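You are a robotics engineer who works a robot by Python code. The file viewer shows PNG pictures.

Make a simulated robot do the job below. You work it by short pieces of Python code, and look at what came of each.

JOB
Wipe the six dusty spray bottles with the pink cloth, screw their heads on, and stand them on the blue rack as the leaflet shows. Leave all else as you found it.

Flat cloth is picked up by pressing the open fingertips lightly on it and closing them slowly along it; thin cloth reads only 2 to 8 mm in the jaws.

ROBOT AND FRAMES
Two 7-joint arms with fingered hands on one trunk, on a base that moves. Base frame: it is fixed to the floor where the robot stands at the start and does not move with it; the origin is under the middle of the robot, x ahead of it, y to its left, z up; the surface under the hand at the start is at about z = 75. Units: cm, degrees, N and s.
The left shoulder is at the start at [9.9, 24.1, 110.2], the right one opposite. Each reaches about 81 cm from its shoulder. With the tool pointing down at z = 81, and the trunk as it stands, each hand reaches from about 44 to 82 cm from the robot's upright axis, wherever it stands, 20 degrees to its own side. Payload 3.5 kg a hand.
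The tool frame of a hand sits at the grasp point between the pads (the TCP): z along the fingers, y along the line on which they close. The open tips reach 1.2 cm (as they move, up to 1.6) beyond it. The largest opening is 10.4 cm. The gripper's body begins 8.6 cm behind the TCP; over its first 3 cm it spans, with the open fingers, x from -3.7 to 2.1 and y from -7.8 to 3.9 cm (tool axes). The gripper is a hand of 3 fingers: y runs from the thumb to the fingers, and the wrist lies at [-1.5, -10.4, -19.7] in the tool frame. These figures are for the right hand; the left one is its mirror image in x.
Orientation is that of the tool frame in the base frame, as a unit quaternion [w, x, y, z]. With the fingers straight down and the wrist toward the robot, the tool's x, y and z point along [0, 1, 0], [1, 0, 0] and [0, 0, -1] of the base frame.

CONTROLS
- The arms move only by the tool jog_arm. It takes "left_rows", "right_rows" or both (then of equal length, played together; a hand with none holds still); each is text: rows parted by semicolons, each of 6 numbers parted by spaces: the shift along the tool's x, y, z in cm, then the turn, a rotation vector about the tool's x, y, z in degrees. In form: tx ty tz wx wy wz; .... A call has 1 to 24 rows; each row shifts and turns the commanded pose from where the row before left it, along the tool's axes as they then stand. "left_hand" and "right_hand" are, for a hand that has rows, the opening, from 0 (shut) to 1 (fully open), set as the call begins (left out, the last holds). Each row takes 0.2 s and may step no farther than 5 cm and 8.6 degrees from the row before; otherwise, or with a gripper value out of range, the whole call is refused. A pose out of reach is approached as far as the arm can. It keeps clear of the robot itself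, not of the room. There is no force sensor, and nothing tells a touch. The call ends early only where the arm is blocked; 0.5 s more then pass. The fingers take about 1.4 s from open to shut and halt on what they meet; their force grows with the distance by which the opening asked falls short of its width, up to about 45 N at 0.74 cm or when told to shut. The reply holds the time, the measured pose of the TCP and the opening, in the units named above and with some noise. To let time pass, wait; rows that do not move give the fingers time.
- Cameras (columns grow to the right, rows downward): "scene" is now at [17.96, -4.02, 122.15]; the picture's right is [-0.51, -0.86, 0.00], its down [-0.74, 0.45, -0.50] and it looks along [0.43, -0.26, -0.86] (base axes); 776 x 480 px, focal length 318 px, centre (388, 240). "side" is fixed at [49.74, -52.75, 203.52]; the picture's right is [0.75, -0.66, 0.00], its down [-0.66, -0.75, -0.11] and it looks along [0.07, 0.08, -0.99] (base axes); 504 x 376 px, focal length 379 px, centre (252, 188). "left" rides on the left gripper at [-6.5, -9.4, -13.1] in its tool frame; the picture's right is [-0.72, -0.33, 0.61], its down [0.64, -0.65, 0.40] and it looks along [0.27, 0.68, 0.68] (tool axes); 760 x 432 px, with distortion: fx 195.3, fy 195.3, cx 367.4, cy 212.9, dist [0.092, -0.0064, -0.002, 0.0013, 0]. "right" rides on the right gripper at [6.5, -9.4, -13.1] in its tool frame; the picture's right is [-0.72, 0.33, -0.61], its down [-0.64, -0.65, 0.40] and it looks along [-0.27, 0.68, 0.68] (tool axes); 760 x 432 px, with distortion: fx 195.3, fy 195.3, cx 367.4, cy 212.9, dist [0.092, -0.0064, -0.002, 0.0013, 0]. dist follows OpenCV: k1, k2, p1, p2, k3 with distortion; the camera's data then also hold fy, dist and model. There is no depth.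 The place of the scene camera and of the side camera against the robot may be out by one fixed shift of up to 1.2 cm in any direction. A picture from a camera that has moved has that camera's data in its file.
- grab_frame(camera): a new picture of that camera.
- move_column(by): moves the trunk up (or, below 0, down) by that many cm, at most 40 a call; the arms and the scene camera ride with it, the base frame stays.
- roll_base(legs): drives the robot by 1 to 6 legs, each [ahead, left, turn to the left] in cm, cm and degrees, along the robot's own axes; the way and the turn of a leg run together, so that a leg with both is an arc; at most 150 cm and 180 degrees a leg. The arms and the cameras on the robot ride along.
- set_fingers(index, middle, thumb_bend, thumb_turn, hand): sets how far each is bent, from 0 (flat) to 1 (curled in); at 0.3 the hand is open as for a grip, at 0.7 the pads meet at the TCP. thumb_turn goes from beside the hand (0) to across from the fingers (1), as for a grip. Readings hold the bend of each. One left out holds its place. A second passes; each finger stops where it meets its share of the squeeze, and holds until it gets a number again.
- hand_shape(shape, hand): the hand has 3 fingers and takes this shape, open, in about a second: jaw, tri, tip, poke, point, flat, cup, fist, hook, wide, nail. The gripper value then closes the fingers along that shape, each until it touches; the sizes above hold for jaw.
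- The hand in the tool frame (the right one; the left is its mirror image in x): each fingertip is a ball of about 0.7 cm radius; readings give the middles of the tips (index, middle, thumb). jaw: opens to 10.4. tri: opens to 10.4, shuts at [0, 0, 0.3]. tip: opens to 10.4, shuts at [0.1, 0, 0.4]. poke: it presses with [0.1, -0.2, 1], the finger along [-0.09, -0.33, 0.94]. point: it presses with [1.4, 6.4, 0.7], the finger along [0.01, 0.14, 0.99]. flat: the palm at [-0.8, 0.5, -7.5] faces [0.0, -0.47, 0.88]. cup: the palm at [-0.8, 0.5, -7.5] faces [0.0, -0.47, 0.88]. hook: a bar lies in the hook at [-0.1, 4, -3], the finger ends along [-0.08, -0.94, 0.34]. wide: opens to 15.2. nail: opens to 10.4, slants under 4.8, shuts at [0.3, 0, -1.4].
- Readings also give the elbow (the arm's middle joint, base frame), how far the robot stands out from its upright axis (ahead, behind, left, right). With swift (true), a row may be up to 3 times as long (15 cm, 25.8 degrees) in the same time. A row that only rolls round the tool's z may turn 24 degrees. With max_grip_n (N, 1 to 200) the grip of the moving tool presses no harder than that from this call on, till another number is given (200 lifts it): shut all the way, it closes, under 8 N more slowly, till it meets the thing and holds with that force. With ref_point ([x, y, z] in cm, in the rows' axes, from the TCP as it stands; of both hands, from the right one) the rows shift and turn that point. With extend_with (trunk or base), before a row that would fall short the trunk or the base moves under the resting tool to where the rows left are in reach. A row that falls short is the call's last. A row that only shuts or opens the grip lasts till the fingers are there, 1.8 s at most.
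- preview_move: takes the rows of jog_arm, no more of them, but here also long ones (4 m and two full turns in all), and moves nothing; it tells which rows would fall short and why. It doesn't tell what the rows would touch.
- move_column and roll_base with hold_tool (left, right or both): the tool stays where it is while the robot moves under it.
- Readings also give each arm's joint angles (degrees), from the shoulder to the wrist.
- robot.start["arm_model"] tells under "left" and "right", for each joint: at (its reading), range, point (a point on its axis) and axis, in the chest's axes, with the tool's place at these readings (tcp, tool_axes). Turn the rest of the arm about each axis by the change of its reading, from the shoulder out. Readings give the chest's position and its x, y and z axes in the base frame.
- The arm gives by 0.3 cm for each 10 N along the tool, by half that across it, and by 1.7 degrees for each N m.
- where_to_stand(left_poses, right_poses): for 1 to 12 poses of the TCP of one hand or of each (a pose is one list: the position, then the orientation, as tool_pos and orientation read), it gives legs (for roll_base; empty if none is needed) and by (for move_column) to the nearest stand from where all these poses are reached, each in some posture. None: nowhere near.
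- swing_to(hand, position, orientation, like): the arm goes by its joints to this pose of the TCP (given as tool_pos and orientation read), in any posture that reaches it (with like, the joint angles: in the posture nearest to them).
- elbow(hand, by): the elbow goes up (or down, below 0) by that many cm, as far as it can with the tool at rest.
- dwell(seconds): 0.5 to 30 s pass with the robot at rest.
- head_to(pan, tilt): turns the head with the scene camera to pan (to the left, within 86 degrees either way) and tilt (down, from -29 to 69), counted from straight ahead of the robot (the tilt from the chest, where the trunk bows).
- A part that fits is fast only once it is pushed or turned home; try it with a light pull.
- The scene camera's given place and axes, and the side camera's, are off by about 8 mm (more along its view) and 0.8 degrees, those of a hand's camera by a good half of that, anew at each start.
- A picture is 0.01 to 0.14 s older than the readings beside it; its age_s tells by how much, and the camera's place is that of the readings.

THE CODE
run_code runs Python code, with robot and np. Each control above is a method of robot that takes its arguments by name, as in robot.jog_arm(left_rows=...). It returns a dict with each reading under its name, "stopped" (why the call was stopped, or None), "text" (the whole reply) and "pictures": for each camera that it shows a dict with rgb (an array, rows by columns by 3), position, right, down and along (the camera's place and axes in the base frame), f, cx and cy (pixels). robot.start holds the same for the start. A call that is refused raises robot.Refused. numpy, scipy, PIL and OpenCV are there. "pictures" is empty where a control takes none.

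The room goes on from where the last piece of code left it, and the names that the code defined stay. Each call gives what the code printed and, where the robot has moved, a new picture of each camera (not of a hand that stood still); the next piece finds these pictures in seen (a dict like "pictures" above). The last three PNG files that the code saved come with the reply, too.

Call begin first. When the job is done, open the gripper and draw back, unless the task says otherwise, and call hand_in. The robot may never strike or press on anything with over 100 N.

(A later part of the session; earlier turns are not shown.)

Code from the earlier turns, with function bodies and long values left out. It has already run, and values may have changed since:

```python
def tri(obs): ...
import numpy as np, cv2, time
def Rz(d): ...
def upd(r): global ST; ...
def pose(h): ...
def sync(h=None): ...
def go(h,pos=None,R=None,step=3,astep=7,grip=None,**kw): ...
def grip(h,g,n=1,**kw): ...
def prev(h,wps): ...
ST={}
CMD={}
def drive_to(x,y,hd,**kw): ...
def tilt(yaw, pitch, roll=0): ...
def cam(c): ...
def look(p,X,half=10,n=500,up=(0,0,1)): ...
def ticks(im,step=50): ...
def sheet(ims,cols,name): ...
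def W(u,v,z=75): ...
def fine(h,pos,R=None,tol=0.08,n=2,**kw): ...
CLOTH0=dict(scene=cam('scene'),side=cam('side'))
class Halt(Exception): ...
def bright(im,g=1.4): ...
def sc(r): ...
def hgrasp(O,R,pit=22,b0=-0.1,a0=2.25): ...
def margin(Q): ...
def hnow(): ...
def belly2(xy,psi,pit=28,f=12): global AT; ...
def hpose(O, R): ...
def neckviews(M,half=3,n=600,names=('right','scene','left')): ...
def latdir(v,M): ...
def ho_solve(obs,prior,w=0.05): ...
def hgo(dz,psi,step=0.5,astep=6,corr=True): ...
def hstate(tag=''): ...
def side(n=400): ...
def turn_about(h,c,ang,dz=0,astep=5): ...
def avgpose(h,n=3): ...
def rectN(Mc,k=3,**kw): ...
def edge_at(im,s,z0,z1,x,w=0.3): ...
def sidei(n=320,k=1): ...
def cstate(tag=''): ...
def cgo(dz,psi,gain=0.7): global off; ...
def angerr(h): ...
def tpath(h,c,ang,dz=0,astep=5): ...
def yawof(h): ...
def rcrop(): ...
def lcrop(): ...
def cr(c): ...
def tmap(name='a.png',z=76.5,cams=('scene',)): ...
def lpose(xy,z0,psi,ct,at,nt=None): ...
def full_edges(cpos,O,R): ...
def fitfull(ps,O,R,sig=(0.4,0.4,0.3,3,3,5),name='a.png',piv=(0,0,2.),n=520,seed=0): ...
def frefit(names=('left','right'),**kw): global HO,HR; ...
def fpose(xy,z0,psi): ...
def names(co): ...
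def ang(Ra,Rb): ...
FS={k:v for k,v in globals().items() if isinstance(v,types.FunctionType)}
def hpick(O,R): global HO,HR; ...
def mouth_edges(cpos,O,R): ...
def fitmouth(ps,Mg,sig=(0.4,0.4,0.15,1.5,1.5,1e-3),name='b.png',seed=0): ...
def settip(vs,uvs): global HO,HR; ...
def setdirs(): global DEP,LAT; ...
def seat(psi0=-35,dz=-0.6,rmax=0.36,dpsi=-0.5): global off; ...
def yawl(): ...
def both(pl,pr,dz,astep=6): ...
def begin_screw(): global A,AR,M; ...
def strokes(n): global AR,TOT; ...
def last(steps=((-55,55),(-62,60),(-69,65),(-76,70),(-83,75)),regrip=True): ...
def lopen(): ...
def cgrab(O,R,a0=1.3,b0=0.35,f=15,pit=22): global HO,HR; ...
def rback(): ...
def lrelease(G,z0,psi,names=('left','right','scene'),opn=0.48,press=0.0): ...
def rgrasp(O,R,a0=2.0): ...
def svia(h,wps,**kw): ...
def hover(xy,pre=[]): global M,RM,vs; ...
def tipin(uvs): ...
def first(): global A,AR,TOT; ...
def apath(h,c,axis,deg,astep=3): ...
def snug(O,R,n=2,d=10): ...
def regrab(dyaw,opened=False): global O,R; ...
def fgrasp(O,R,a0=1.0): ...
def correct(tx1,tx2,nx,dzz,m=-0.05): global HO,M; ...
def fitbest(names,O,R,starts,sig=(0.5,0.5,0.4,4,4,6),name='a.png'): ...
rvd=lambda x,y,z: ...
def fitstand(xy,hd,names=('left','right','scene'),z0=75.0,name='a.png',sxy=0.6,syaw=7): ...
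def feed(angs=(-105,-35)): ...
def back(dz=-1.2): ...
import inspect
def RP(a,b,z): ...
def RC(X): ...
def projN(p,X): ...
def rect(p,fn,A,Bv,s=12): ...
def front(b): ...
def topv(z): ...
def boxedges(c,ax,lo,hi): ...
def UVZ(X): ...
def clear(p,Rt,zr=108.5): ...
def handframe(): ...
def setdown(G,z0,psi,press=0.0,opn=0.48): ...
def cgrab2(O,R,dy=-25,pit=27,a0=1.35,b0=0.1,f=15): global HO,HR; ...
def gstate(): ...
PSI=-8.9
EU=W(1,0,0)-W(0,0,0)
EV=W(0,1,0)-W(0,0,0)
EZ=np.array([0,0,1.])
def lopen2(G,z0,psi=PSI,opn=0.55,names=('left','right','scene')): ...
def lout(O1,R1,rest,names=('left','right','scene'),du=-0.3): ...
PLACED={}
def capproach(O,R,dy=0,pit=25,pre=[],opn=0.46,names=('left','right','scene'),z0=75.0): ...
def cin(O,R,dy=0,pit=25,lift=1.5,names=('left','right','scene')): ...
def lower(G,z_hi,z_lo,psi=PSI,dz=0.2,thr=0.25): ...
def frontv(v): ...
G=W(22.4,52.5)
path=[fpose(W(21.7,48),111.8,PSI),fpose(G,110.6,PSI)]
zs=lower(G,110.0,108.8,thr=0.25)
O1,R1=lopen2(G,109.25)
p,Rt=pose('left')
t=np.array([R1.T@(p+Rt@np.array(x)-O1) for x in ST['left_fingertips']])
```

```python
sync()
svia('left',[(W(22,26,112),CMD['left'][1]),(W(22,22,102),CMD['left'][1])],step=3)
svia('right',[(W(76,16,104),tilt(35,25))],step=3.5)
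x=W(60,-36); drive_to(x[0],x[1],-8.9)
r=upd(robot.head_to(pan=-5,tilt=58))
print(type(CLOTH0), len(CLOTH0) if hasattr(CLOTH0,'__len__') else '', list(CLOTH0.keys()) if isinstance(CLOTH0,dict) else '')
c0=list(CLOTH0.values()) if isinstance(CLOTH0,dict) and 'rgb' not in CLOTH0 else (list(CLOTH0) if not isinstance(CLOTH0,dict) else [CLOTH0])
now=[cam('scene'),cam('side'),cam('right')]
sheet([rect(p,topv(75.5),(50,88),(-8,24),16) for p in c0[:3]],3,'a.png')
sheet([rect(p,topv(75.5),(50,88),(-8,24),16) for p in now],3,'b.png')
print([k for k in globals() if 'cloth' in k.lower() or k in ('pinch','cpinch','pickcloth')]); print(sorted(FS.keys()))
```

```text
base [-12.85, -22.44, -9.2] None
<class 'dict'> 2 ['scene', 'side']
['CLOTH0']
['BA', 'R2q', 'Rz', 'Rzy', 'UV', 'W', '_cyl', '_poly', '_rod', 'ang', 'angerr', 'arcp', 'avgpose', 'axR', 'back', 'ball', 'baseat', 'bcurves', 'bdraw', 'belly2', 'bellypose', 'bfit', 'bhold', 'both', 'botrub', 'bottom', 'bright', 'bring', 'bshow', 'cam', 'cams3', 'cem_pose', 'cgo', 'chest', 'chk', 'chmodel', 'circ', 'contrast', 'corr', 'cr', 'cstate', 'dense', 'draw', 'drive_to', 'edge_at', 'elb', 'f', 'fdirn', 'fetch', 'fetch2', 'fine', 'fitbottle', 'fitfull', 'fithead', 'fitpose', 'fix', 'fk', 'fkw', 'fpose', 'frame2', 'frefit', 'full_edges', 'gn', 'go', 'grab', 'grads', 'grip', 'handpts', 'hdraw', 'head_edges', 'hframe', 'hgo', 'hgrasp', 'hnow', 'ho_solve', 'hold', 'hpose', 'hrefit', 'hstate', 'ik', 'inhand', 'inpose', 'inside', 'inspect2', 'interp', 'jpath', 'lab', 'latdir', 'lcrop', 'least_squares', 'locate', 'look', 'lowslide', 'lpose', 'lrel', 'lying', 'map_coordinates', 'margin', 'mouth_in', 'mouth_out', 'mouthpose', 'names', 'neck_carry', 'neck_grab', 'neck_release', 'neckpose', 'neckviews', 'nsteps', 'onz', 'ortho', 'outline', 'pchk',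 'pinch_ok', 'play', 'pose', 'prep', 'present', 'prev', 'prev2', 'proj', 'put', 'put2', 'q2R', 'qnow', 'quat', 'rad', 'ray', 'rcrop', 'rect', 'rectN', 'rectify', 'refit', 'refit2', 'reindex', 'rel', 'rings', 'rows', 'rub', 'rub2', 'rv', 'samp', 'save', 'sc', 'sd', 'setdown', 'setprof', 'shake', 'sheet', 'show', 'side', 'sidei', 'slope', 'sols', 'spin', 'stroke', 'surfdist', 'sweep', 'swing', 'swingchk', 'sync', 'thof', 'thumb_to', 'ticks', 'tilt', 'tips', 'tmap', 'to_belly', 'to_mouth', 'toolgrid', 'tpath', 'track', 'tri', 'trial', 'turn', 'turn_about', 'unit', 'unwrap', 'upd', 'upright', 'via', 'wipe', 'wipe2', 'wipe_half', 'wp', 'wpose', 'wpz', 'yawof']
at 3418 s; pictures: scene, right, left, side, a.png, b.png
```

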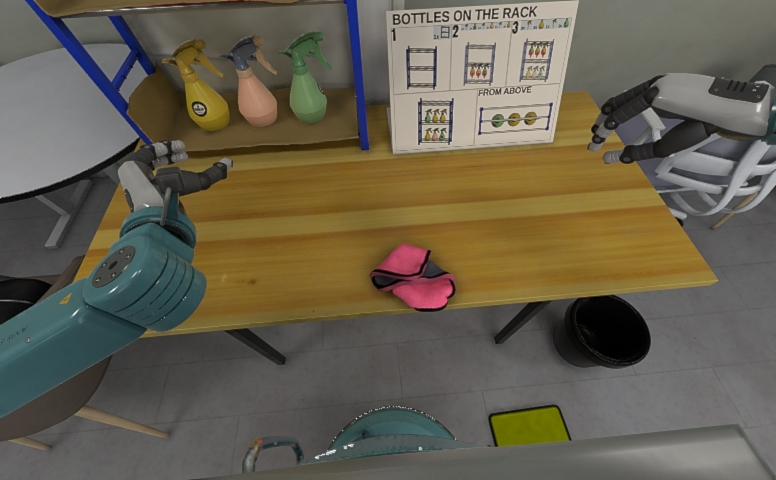

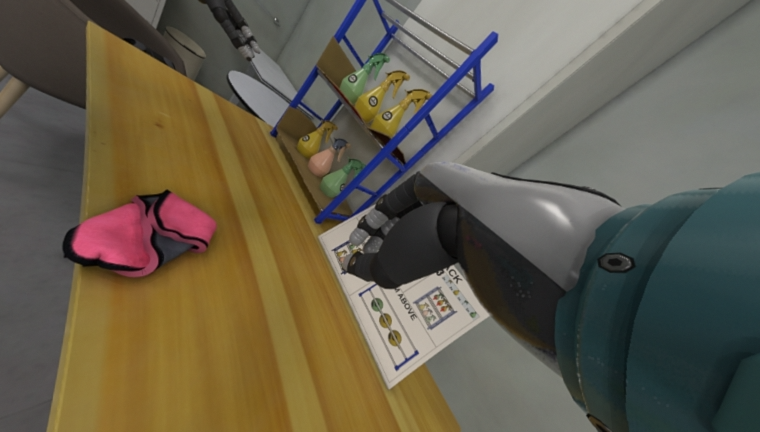

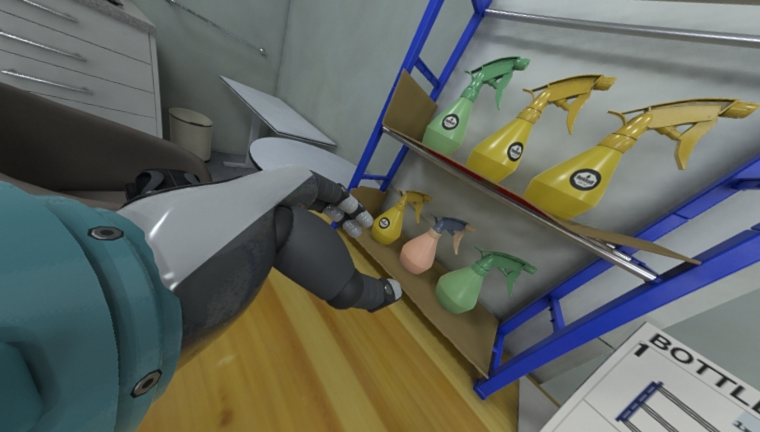

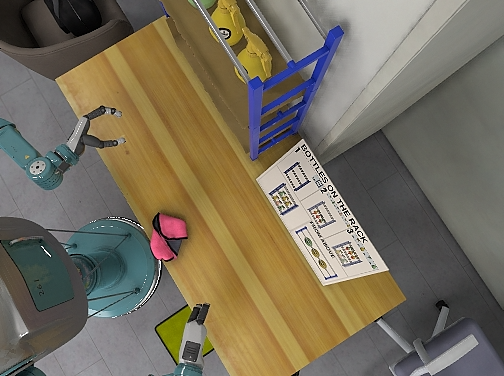

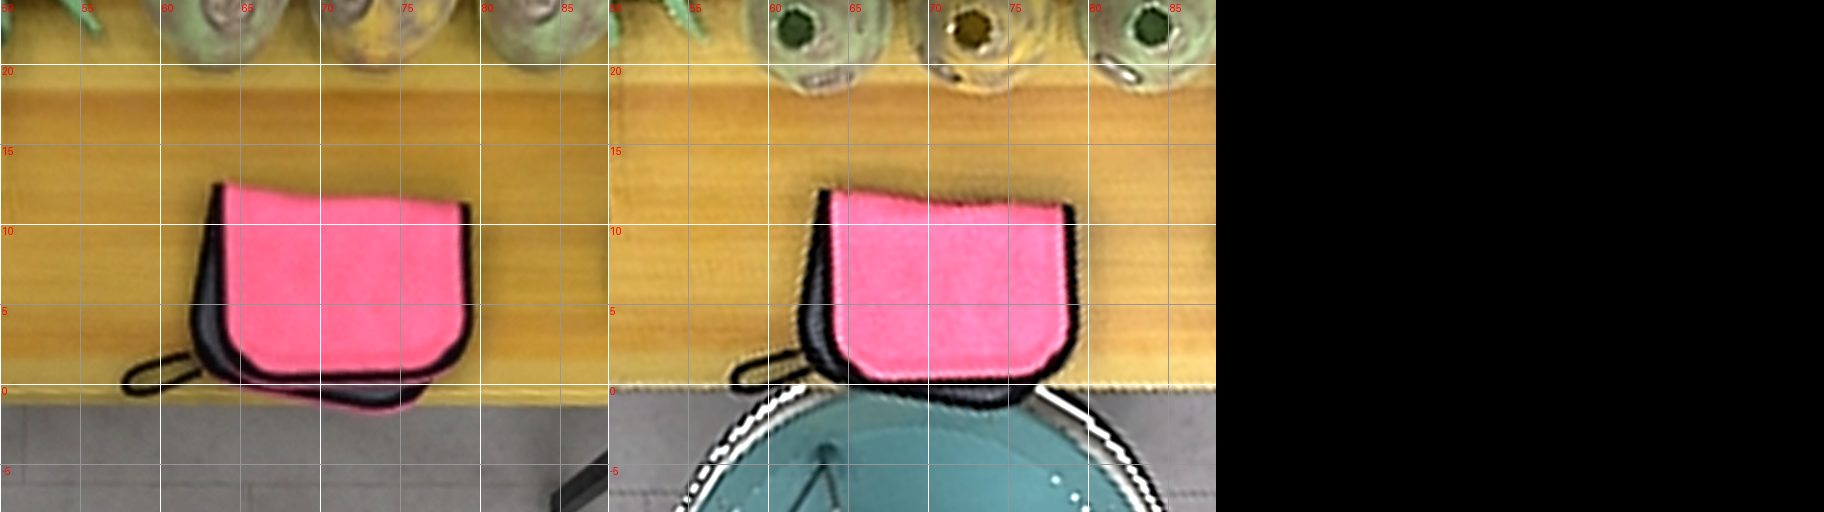

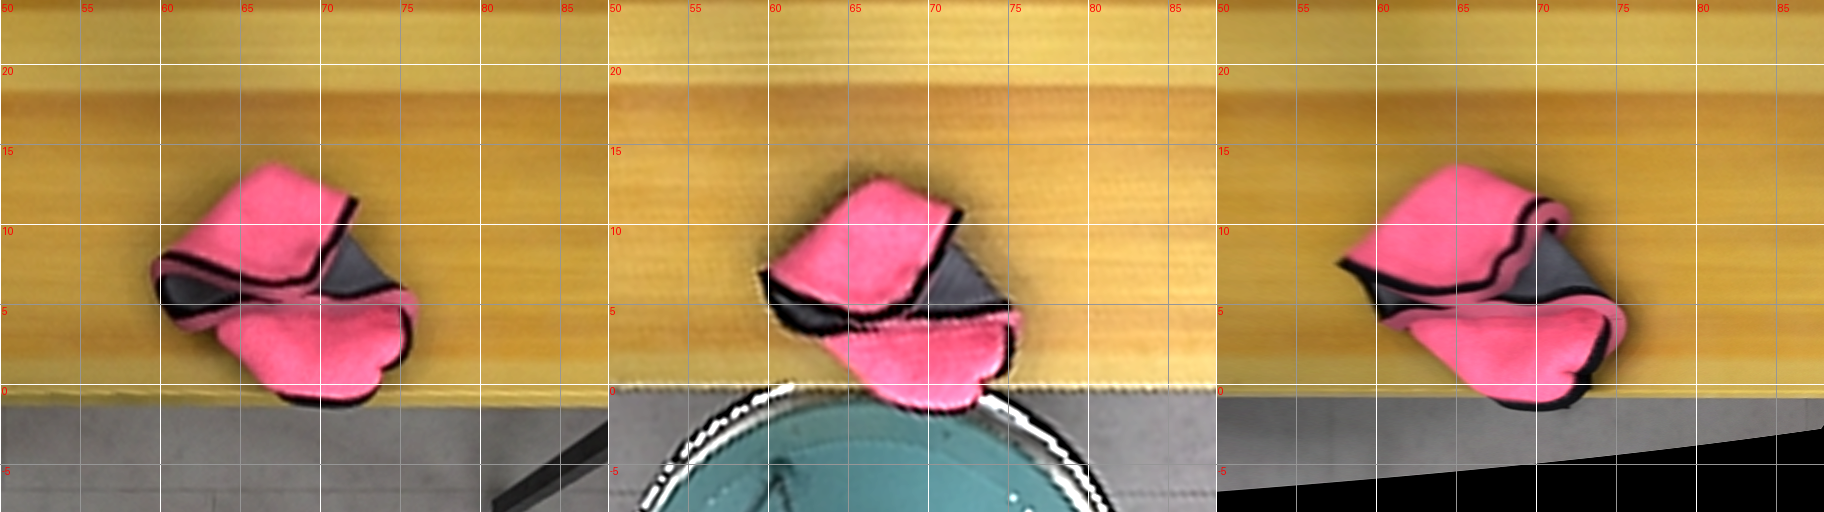

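```python
x=W(57,-45); drive_to(x[0],x[1],-8.9)
r=upd(robot.head_to(pan=-5,tilt=52))
sync()
svia('left',[(W(25,14,102),CMD['left'][1])],step=3)
Rr_=tilt(40,10)
svia('right',[(W(80,4,96),tilt(40,20)),(W(78,2,86),Rr_)],step=3,astep=6)
print(ST['right_joint angles'],ST['right_elbow'],Rr_)
C1=[cam(c) for c in ('scene','right','side')]
svia('right',[(W(70,-3,85),tilt(0,10))],step=3,astep=6)
C1.append(cam('right')); print(ST['right_joint angles'],ST['right_elbow'])
sheet([ticks(bright(look(p,W(68,6,76.5),11,700)['rgb'],1.4)) for p in C1],2,'a.png')
```

```text
base [-22.14, -17.99, -9.4] None
[91.4, 62.3, -115.7, 110.7, 65.7, -15.4, 11.3] [-7.65, -70.03, 117.49] [[-0.64  0.75  0.13]
 [ 0.77  0.63  0.11]
 [ 0.    0.17 -0.98]]
[58.3, 46.6, -88.6, 131.4, 5.2, -78.0, 82.2] [-5.16, -65.03, 105.38]
at 3426 s; pictures: scene, right, left, side, a.png
```

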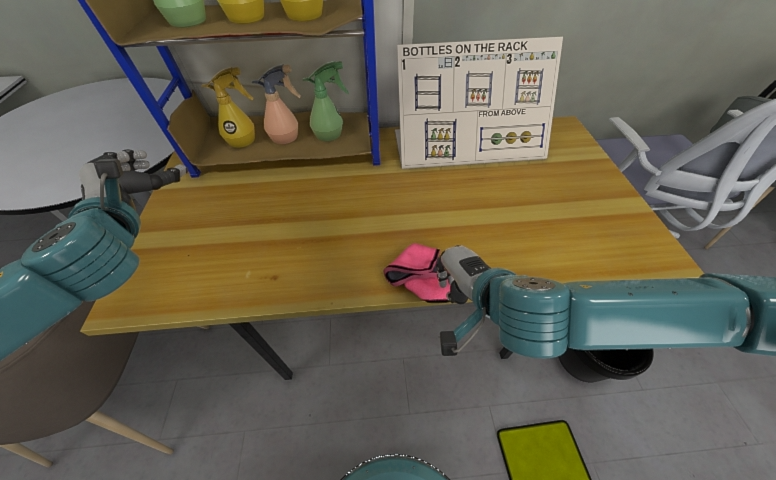

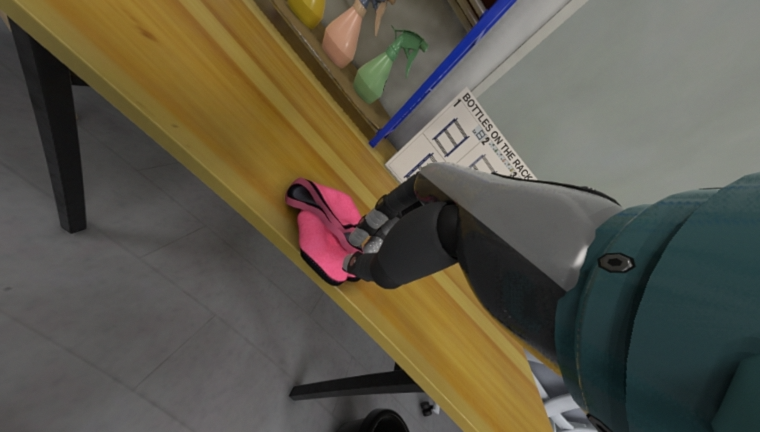

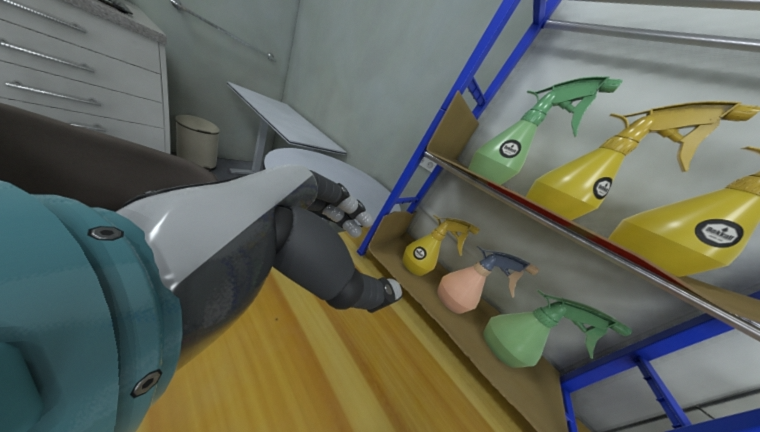

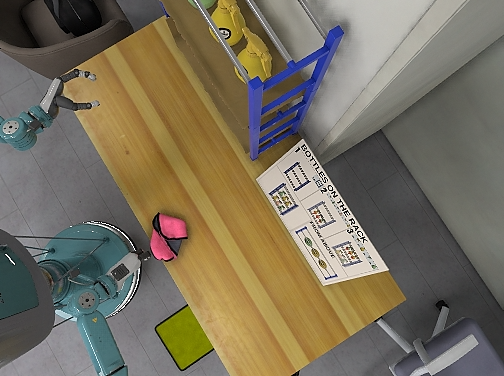

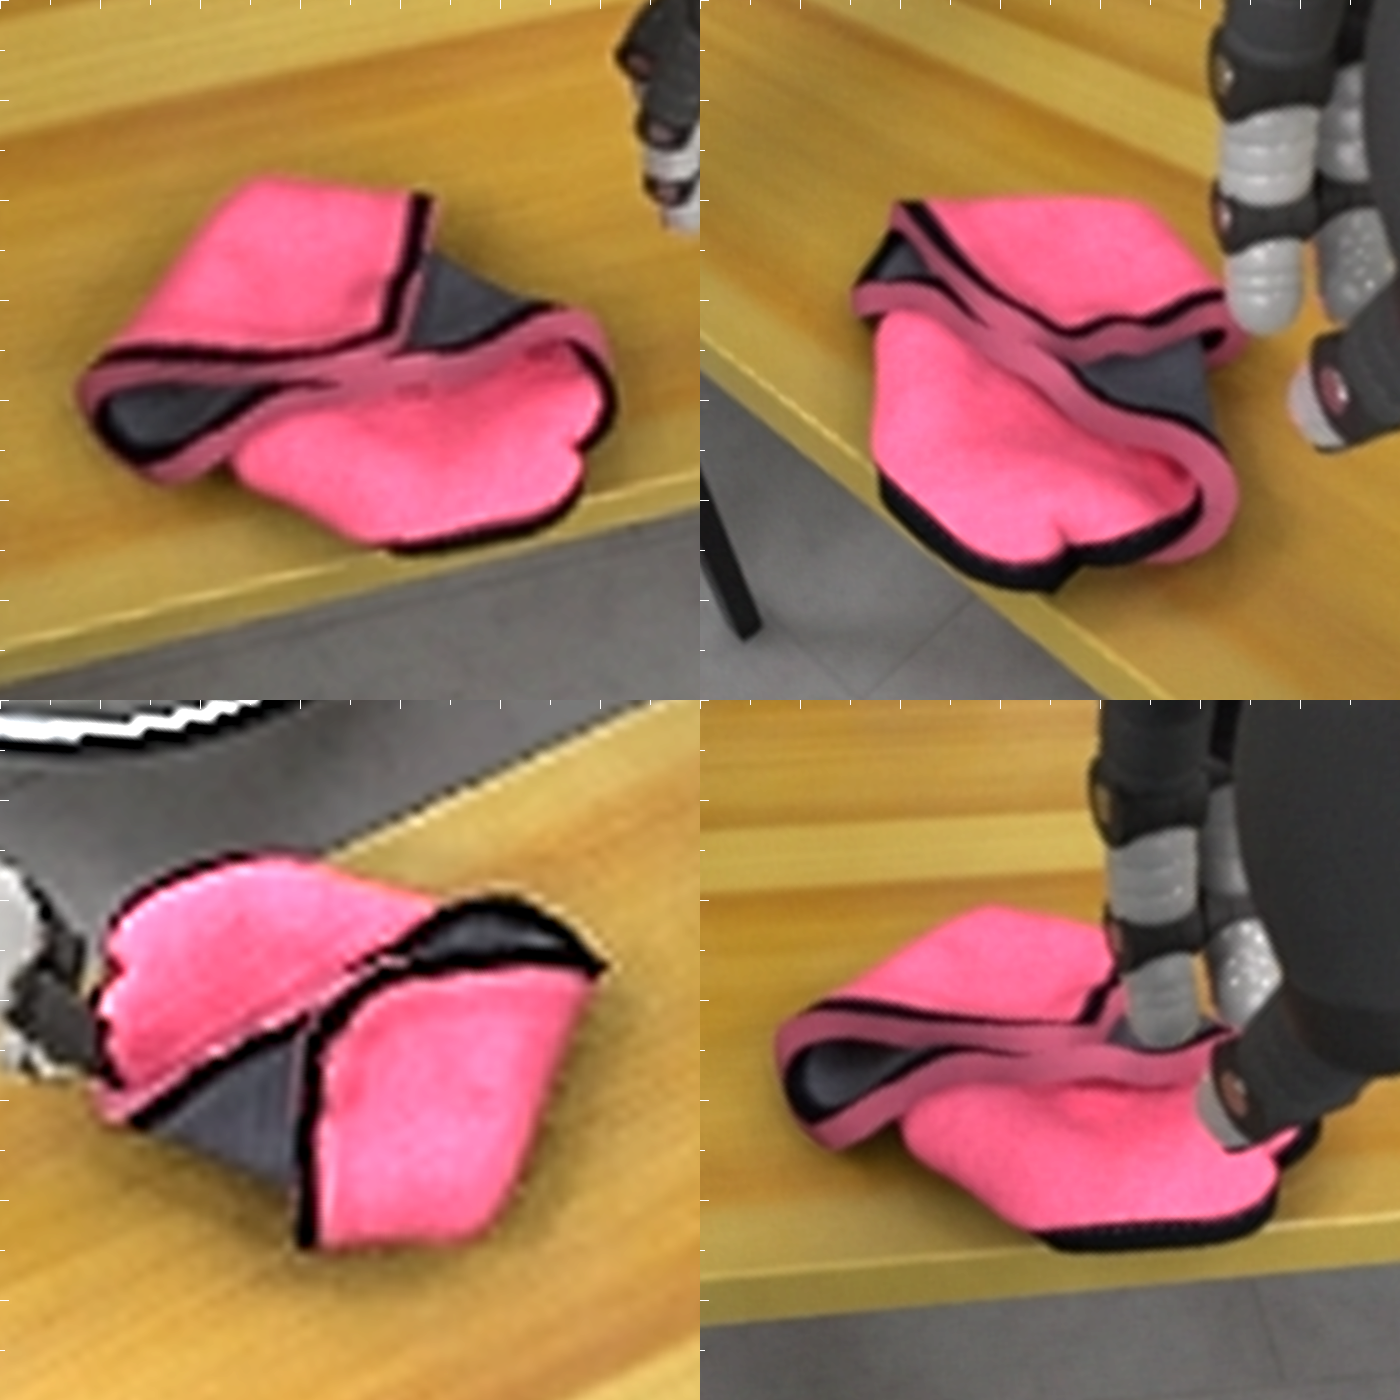

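```python
vv=[look(p,W(68,6,76.5),11,700) for p in C1]
def T(obs):
    r=tri([(vv[i],u,v) for i,u,v in obs]); X=r[0] if isinstance(r,tuple) else r
    print(np.round(UVZ(np.array(X))[0],2), r[1] if isinstance(r,tuple) else ''); return np.array(X)
T([(0,382,335),(1,372,330),(2,350,298),(3,388,312)])
T([(0,422,195),(1,525,293),(2,308,545)])
T([(0,108,355),(1,208,205),(2,600,268),(3,125,303)])
T([(0,265,175),(1,430,200),(2,485,535),(3,290,207)])
T([(0,575,450),(1,362,545),(2,118,268)])
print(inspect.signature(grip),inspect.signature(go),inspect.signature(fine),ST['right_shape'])
```

```text
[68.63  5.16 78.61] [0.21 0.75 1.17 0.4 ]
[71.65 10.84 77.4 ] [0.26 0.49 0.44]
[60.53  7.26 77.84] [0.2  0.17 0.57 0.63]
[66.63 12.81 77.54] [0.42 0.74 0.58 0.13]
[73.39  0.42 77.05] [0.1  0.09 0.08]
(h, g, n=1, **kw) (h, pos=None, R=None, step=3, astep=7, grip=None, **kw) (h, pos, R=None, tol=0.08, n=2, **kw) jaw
at 3426 s; pictures: none, as the robot has not moved
```

```python
def slowclose(h,g0,f=8):
    for g in np.arange(g0-0.08,0.05,-0.08): grip(h,float(g),max_grip_n=f)
    grip(h,0.0,max_grip_n=f); print('gap',ST[h+'_finger_gap'],ST[h+'_fingertips'])
Rp=tilt(22,0); P0=W(68.5,5.9,78.5)
sync('right')
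svia('right',[(P0+[0,0,5],Rp)],step=2.5,astep=6,grip=0.36)
fine('right',P0,Rp,step=1.0,tol=0.15,n=1)
a=cam('right')
slowclose('right',0.36)
b=cam('right')
go('right',P0+[0,0,2]+1.0*EV,step=0.6)
go('right',P0+[0,0,6]+4*EV,step=1.2); print(ST['right_finger_gap'])
sheet([bright(look(p,W(68,6,78.5),11,600)['rgb'],1.4) for p in (a,b,cam('right'))],3,'a.png')
```

```text
gap 1.35 [[0.67, 0.98, 0.16], [-1.06, 1.07, 0.3], [0.04, -0.62, 0.02]]
1.35
at 3434 s; pictures: scene, right, side, a.png
```

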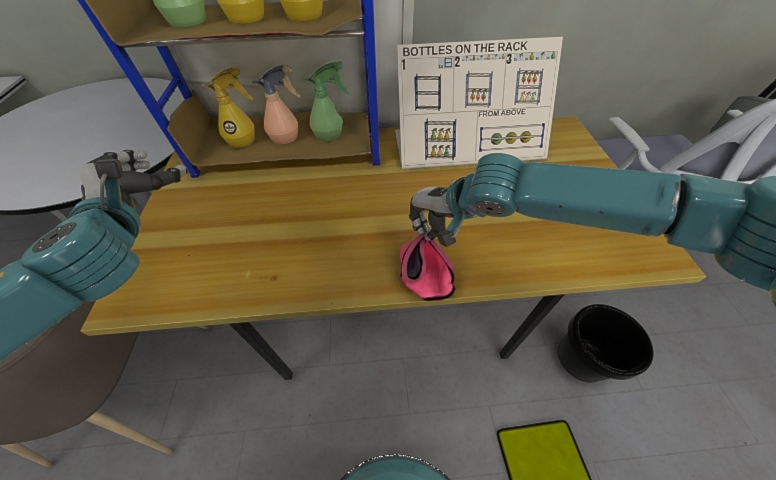

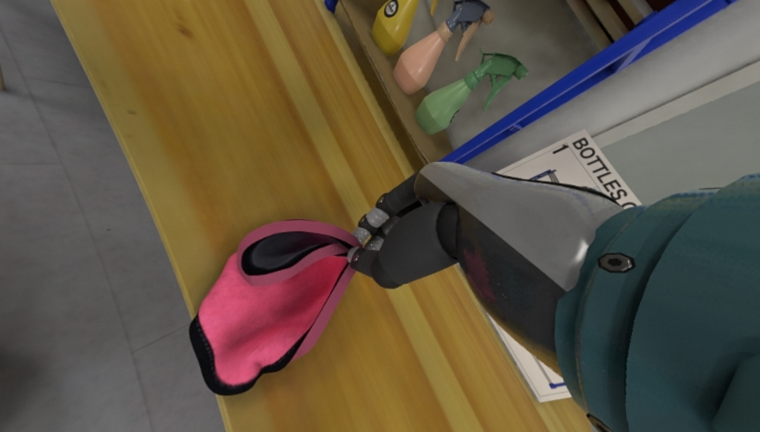

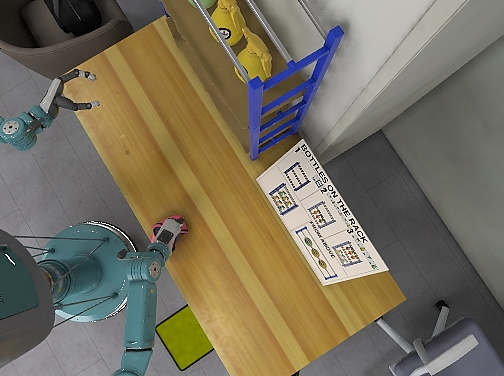

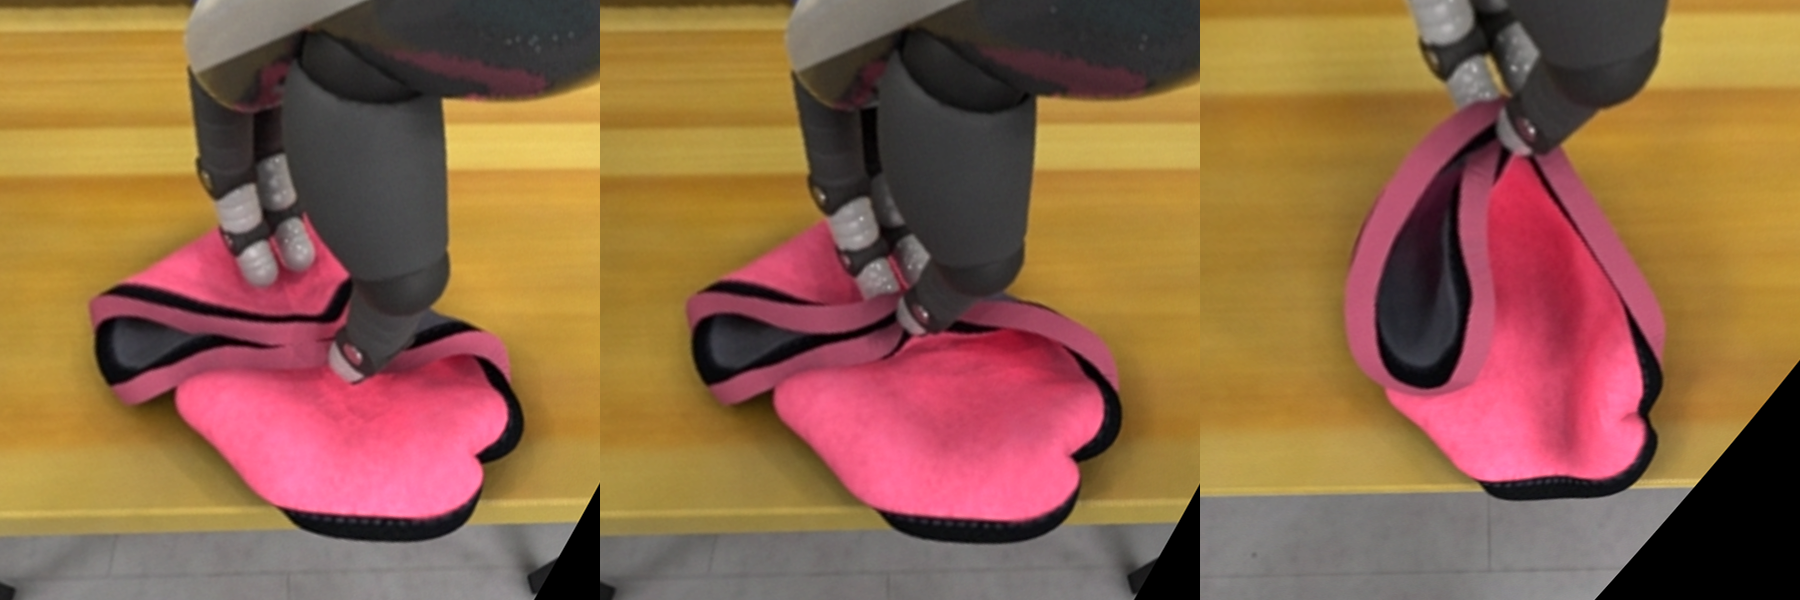

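```python
svia('right',[(W(67,16,90),Rp),(W(62,20,102),tilt(30,10))],step=2,astep=5)
upd(robot.dwell(seconds=1.0)); print(ST['right_finger_gap'])
def cview(X,half=14,names=('scene','left','right'),n=620,name='a.png'):
    global vv
    vv=[look(cam(c),X,half,n) for c in names]; sheet([ticks(bright(v['rgb'],1.4)) for v in vv],len(vv),name)
cview(W(62,20,92))
```

```text
1.35
at 3441 s; pictures: scene, right, side, a.png
```

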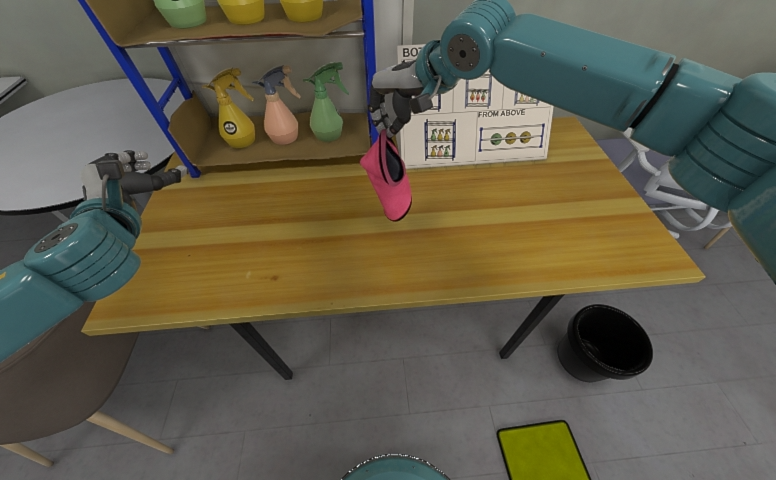

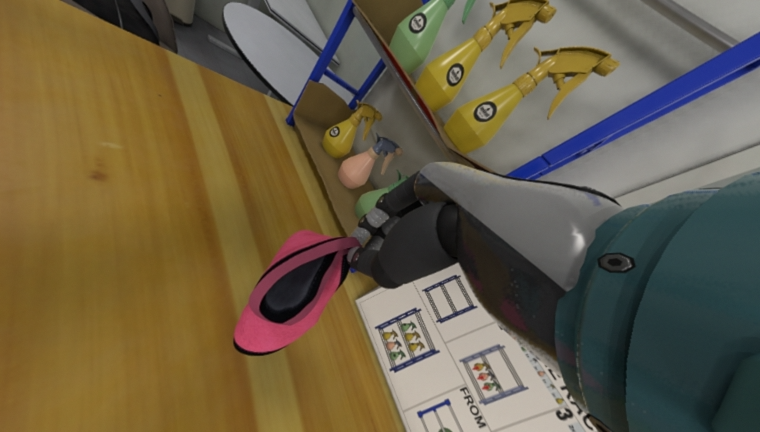

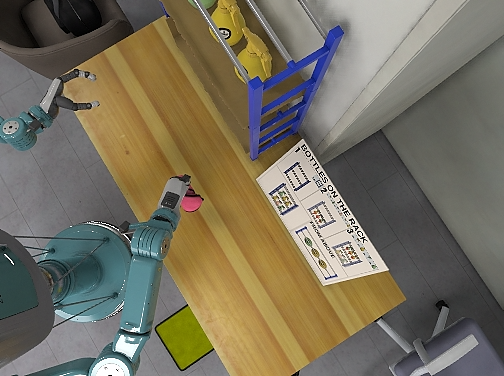

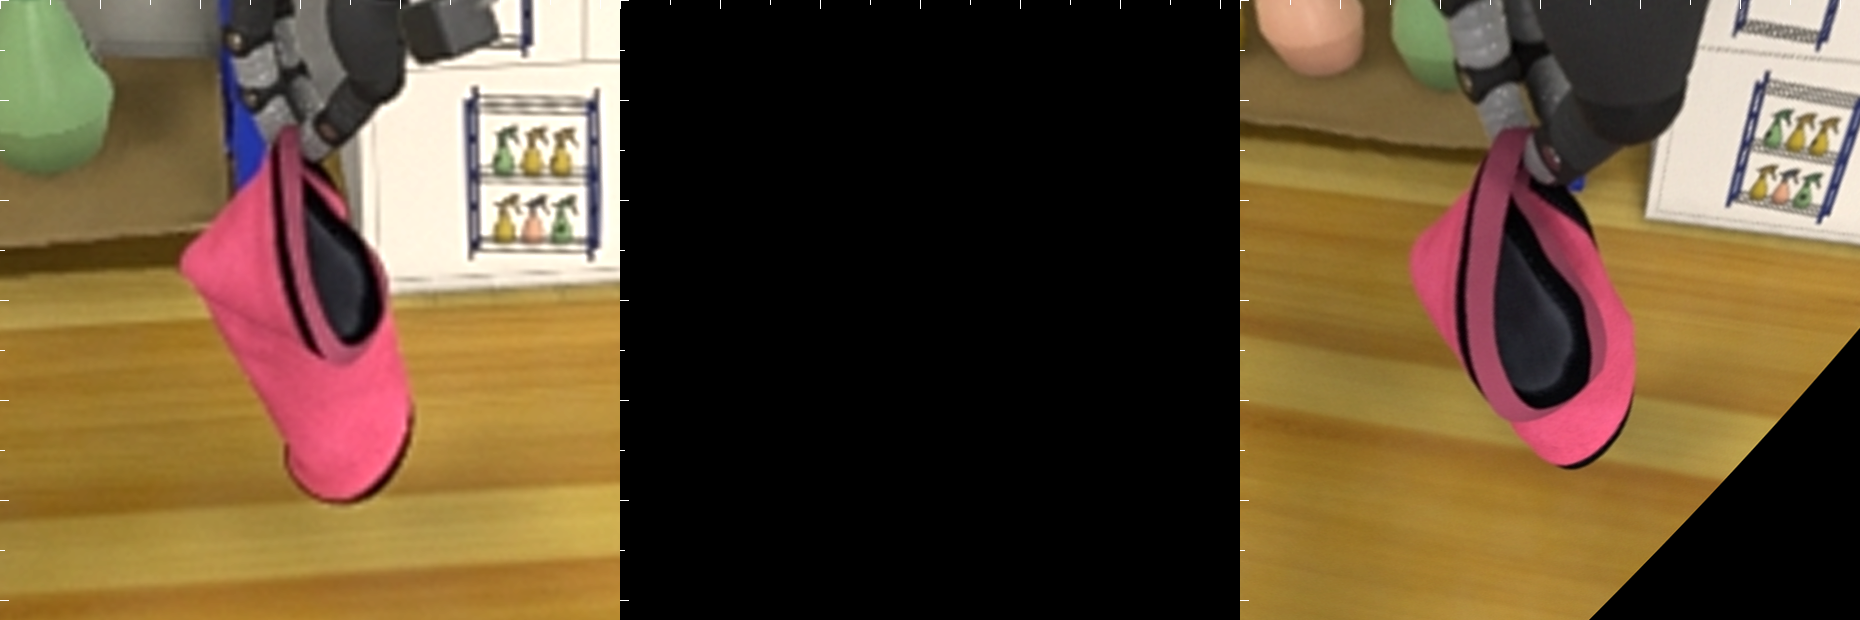

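```python
def hR(psi,pit): return hgrasp(np.zeros(3),Rz(psi-90),pit)[1]
sync()
svia('right',[(W(60,20,108),tilt(30,10))],step=2)
svia('left',[(W(32,16,96),hR(-60,20)),(W(46,17,89),hR(-75,20))],step=3,astep=6,grip=0.4)
print(ST['left_joint angles'],ST['left_elbow'])
upd(robot.dwell(seconds=0.8))
cview(W(60,20,96),names=('scene','left','right'))
```

```text
[42.5, 37.5, -57.2, 87.1, -8.5, -14.5, 138.4] [6.62, 18.62, 100.29]
at 3449 s; pictures: scene, right, left, side, a.png
```

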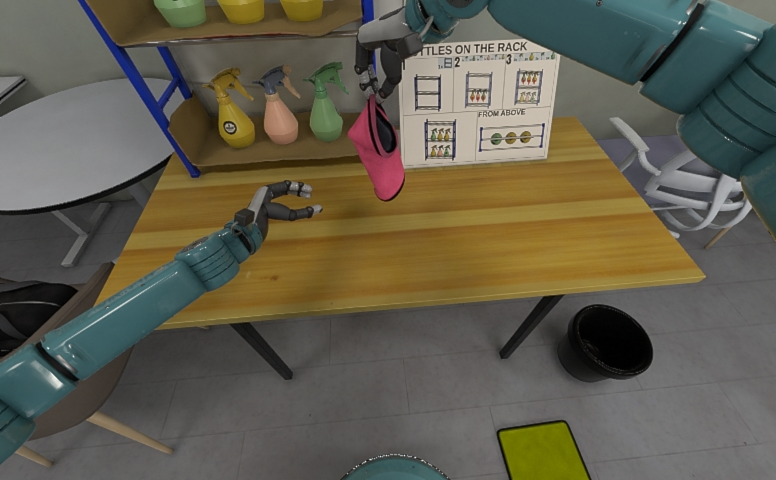

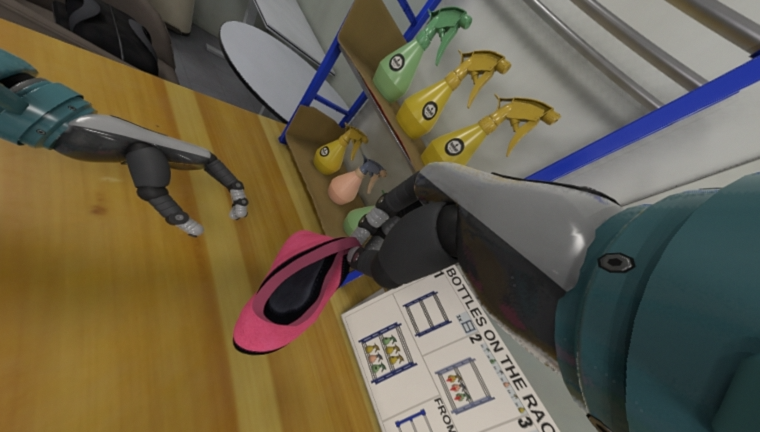

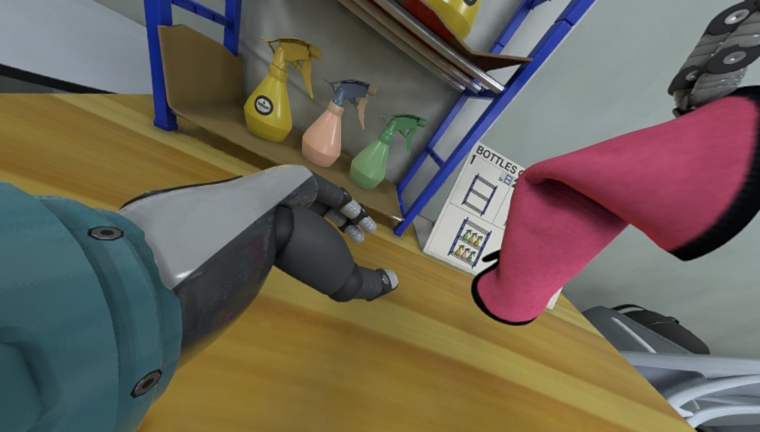

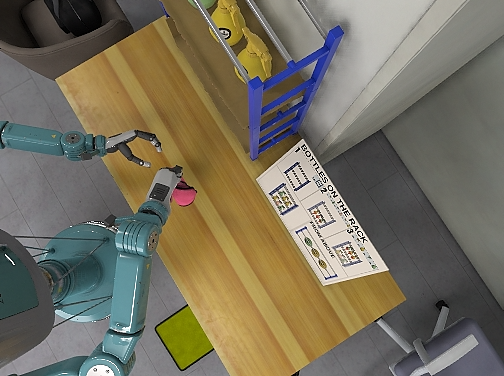

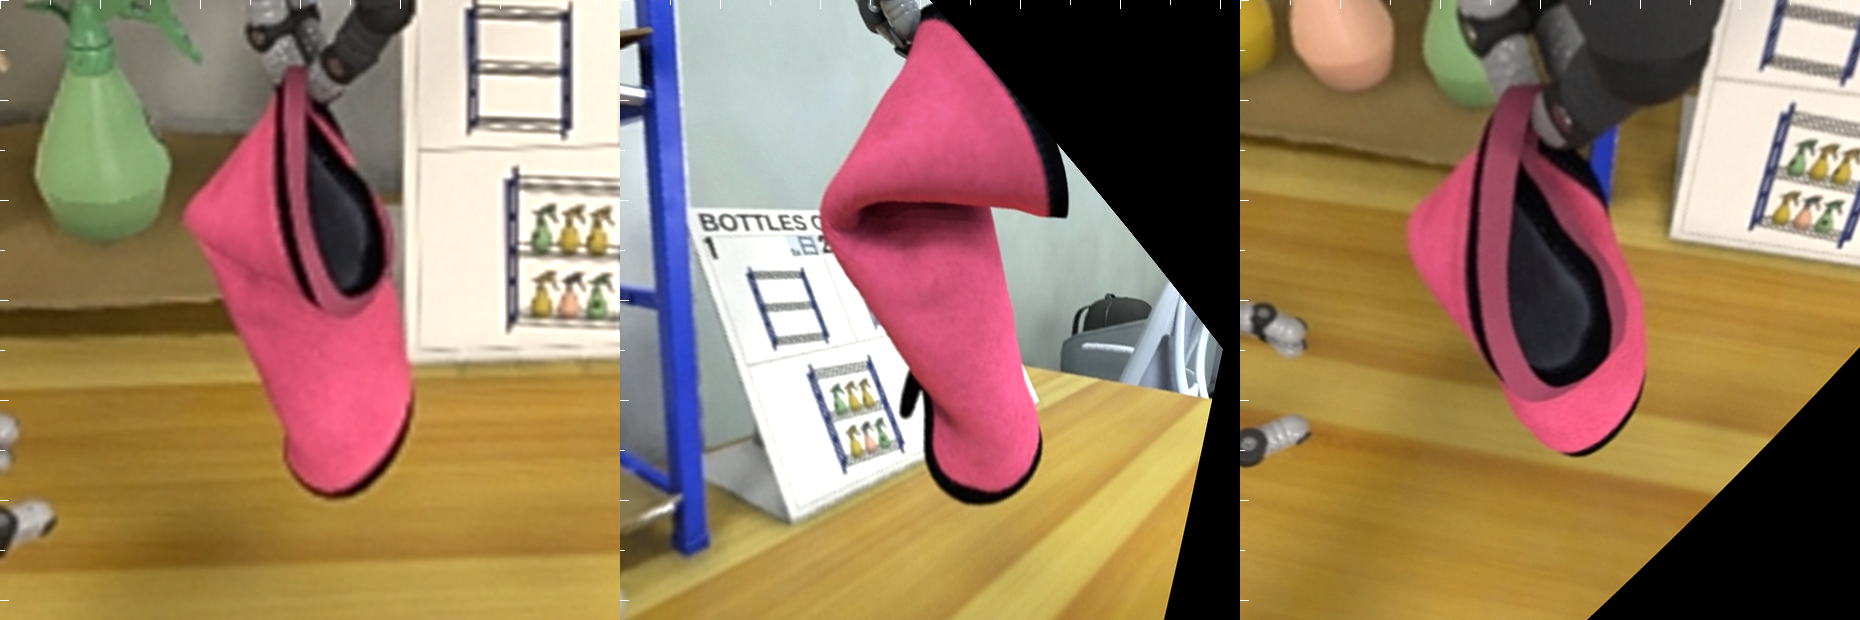

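```python
vv.append(look(cam('side'),W(60,20,96),14,620))
Xb=T([(0,335,493),(1,362,500),(2,335,452)])
T([(0,287,455),(1,308,450)])
T([(0,411,410),(1,420,440),(2,402,385)])
r=upd(robot.head_to(pan=-5,tilt=52))
sync('right'); p,Rt=CMD['right']
svia('right',[(p,Rz(35)@Rt)],astep=5); upd(robot.dwell(seconds=0.8)); print(ST['right_joint angles'])
cview(W(60,20,94),half=11,names=('scene','left','right'))
```

```text
[61.4  17.16 87.03] [0.35 0.69 0.97]
[58.69 18.42 89.58] [0.74 0.74]
[65.04 18.66 89.9 ] [0.86 1.82 1.02]
[96.4, 7.3, -65.8, 34.7, 104.9, -71.5, -51.5]
at 3455 s; pictures: scene, right, side, a.png
```

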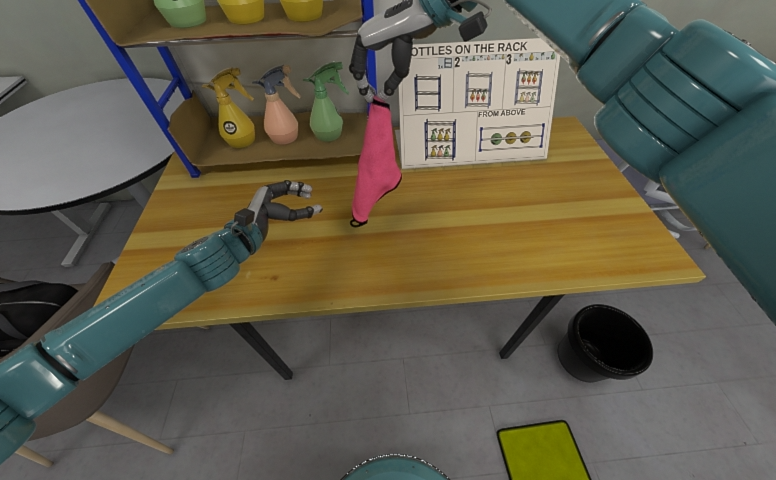

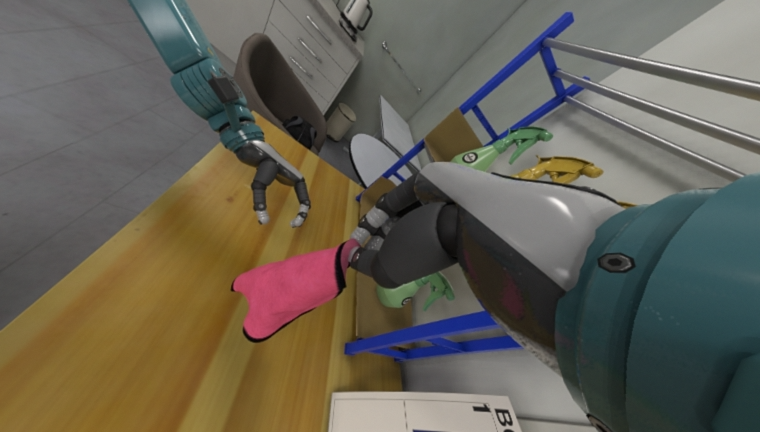

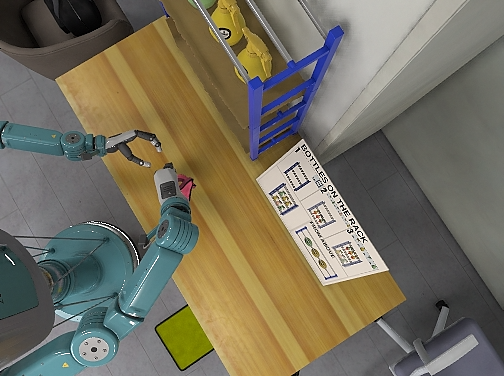

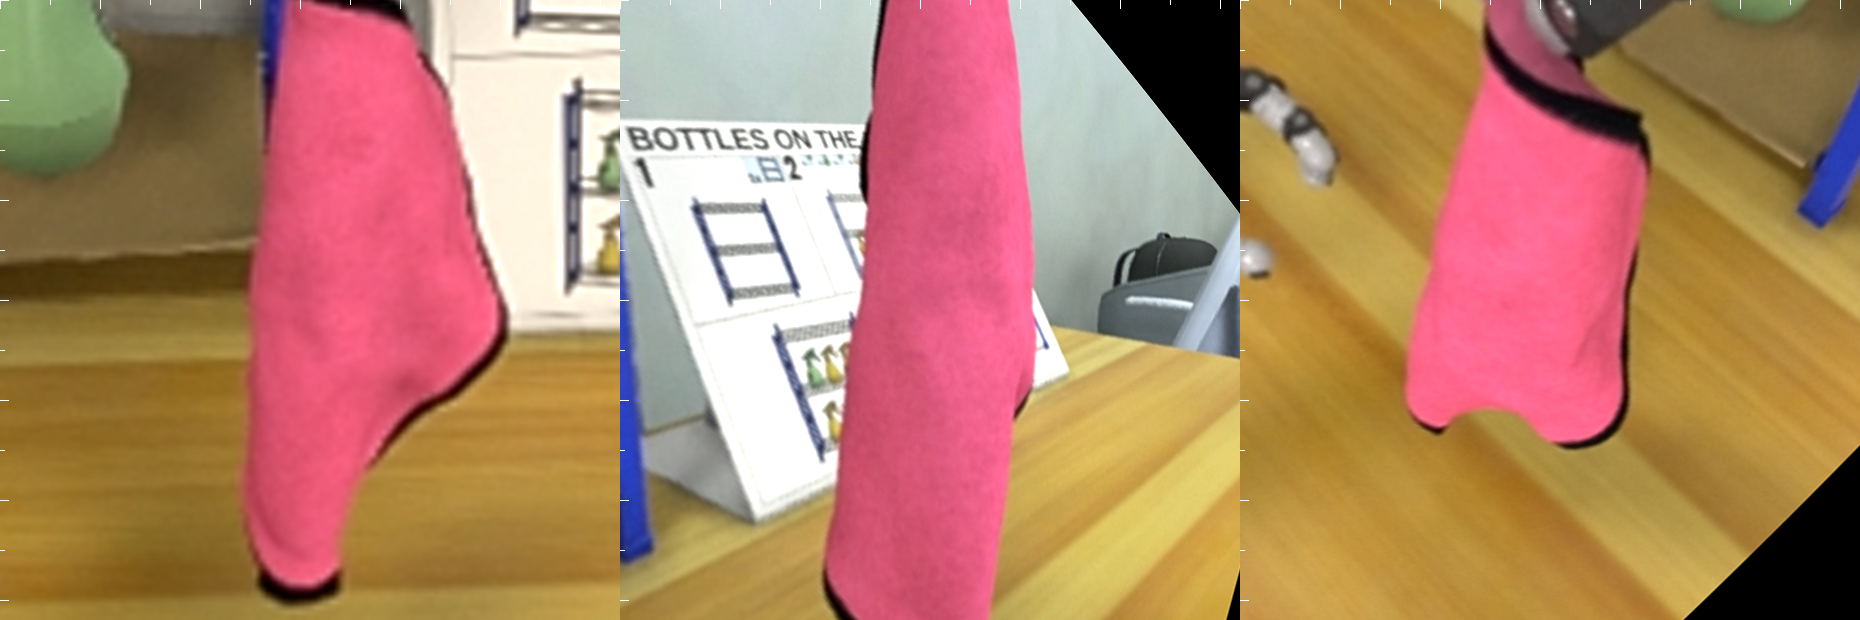

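```python
print(ST['right_finger_gap'],ST['right_fingertips'])
grip('right',0.0,max_grip_n=15); print(ST['right_finger_gap'])
sync('right'); p,Rt=CMD['right']
for tgt in [(W(62,16,110),tilt(100,35)),(W(62,16,110),tilt(110,20)),(W(62,16,110),tilt(125,30))]:
    print(prev('right',[(W(62,16,110),Rt),tgt])[:160])
```

```text
1.32 [[0.67, 0.98, 0.16], [-1.08, 1.09, 0.19], [0.04, -0.62, 0.02]]
0.9
right hand would fall short: row 2 (row 2: the arm is stretched; short by 0.2 cm and 18.0 degrees; no clear posture reaches the last pose from here; it does wit
right hand would fall short: row 2 (row 2: the arm is stretched; short by 0.2 cm and 24.0 degrees; no clear posture reaches the last pose from here; it does wit
right hand would fall short: row 2 (row 2: the arm is stretched; short by 0.0 cm and 42.0 degrees; no clear posture reaches the last pose from here; it does wit
at 3458 s; pictures: scene, right, side
```

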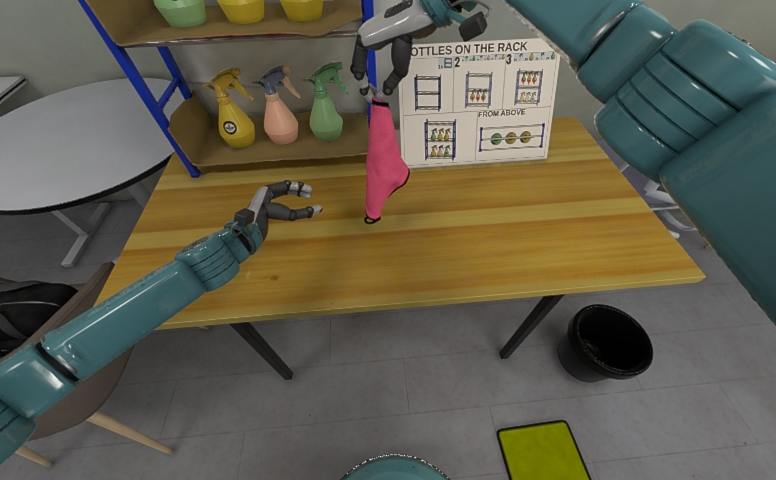

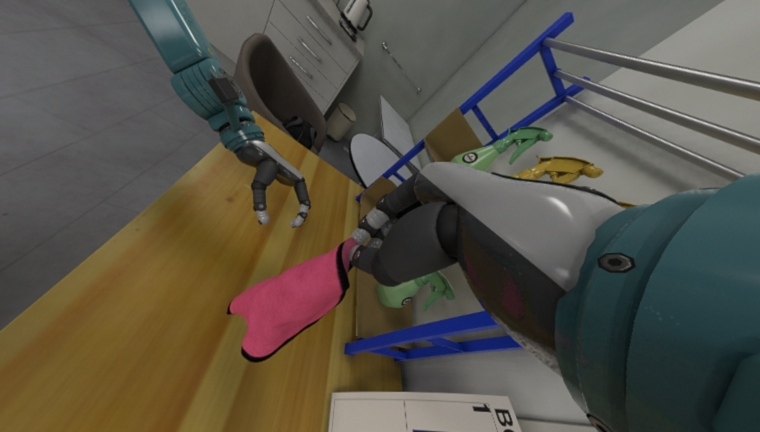

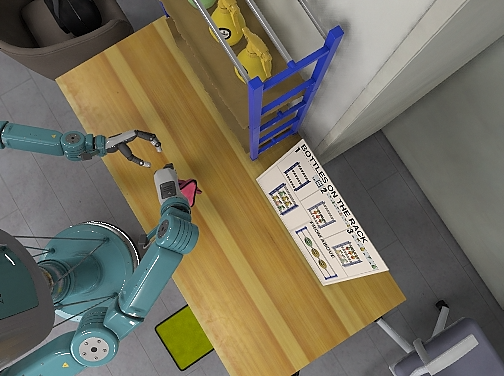

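```python
sync()
svia('left',[(W(38,10,94),hR(-50,20))],step=3,astep=6)
svia('right',[(W(62,20,107),tilt(20,10)),(W(62,20,106),tilt(-20,10)),(W(62,20,105),tilt(-45,10))],step=2,astep=4)
print(ST['right_joint angles'],ST['right_finger_gap'])
upd(robot.dwell(seconds=4))
cview(W(61,19,92),half=15,names=('scene','left','side'))
```

```text
[102.1, -1.3, -91.7, 58.3, 47.9, -94.1, 92.9] 0.43
at 3473 s; pictures: scene, right, left, side, a.png
```

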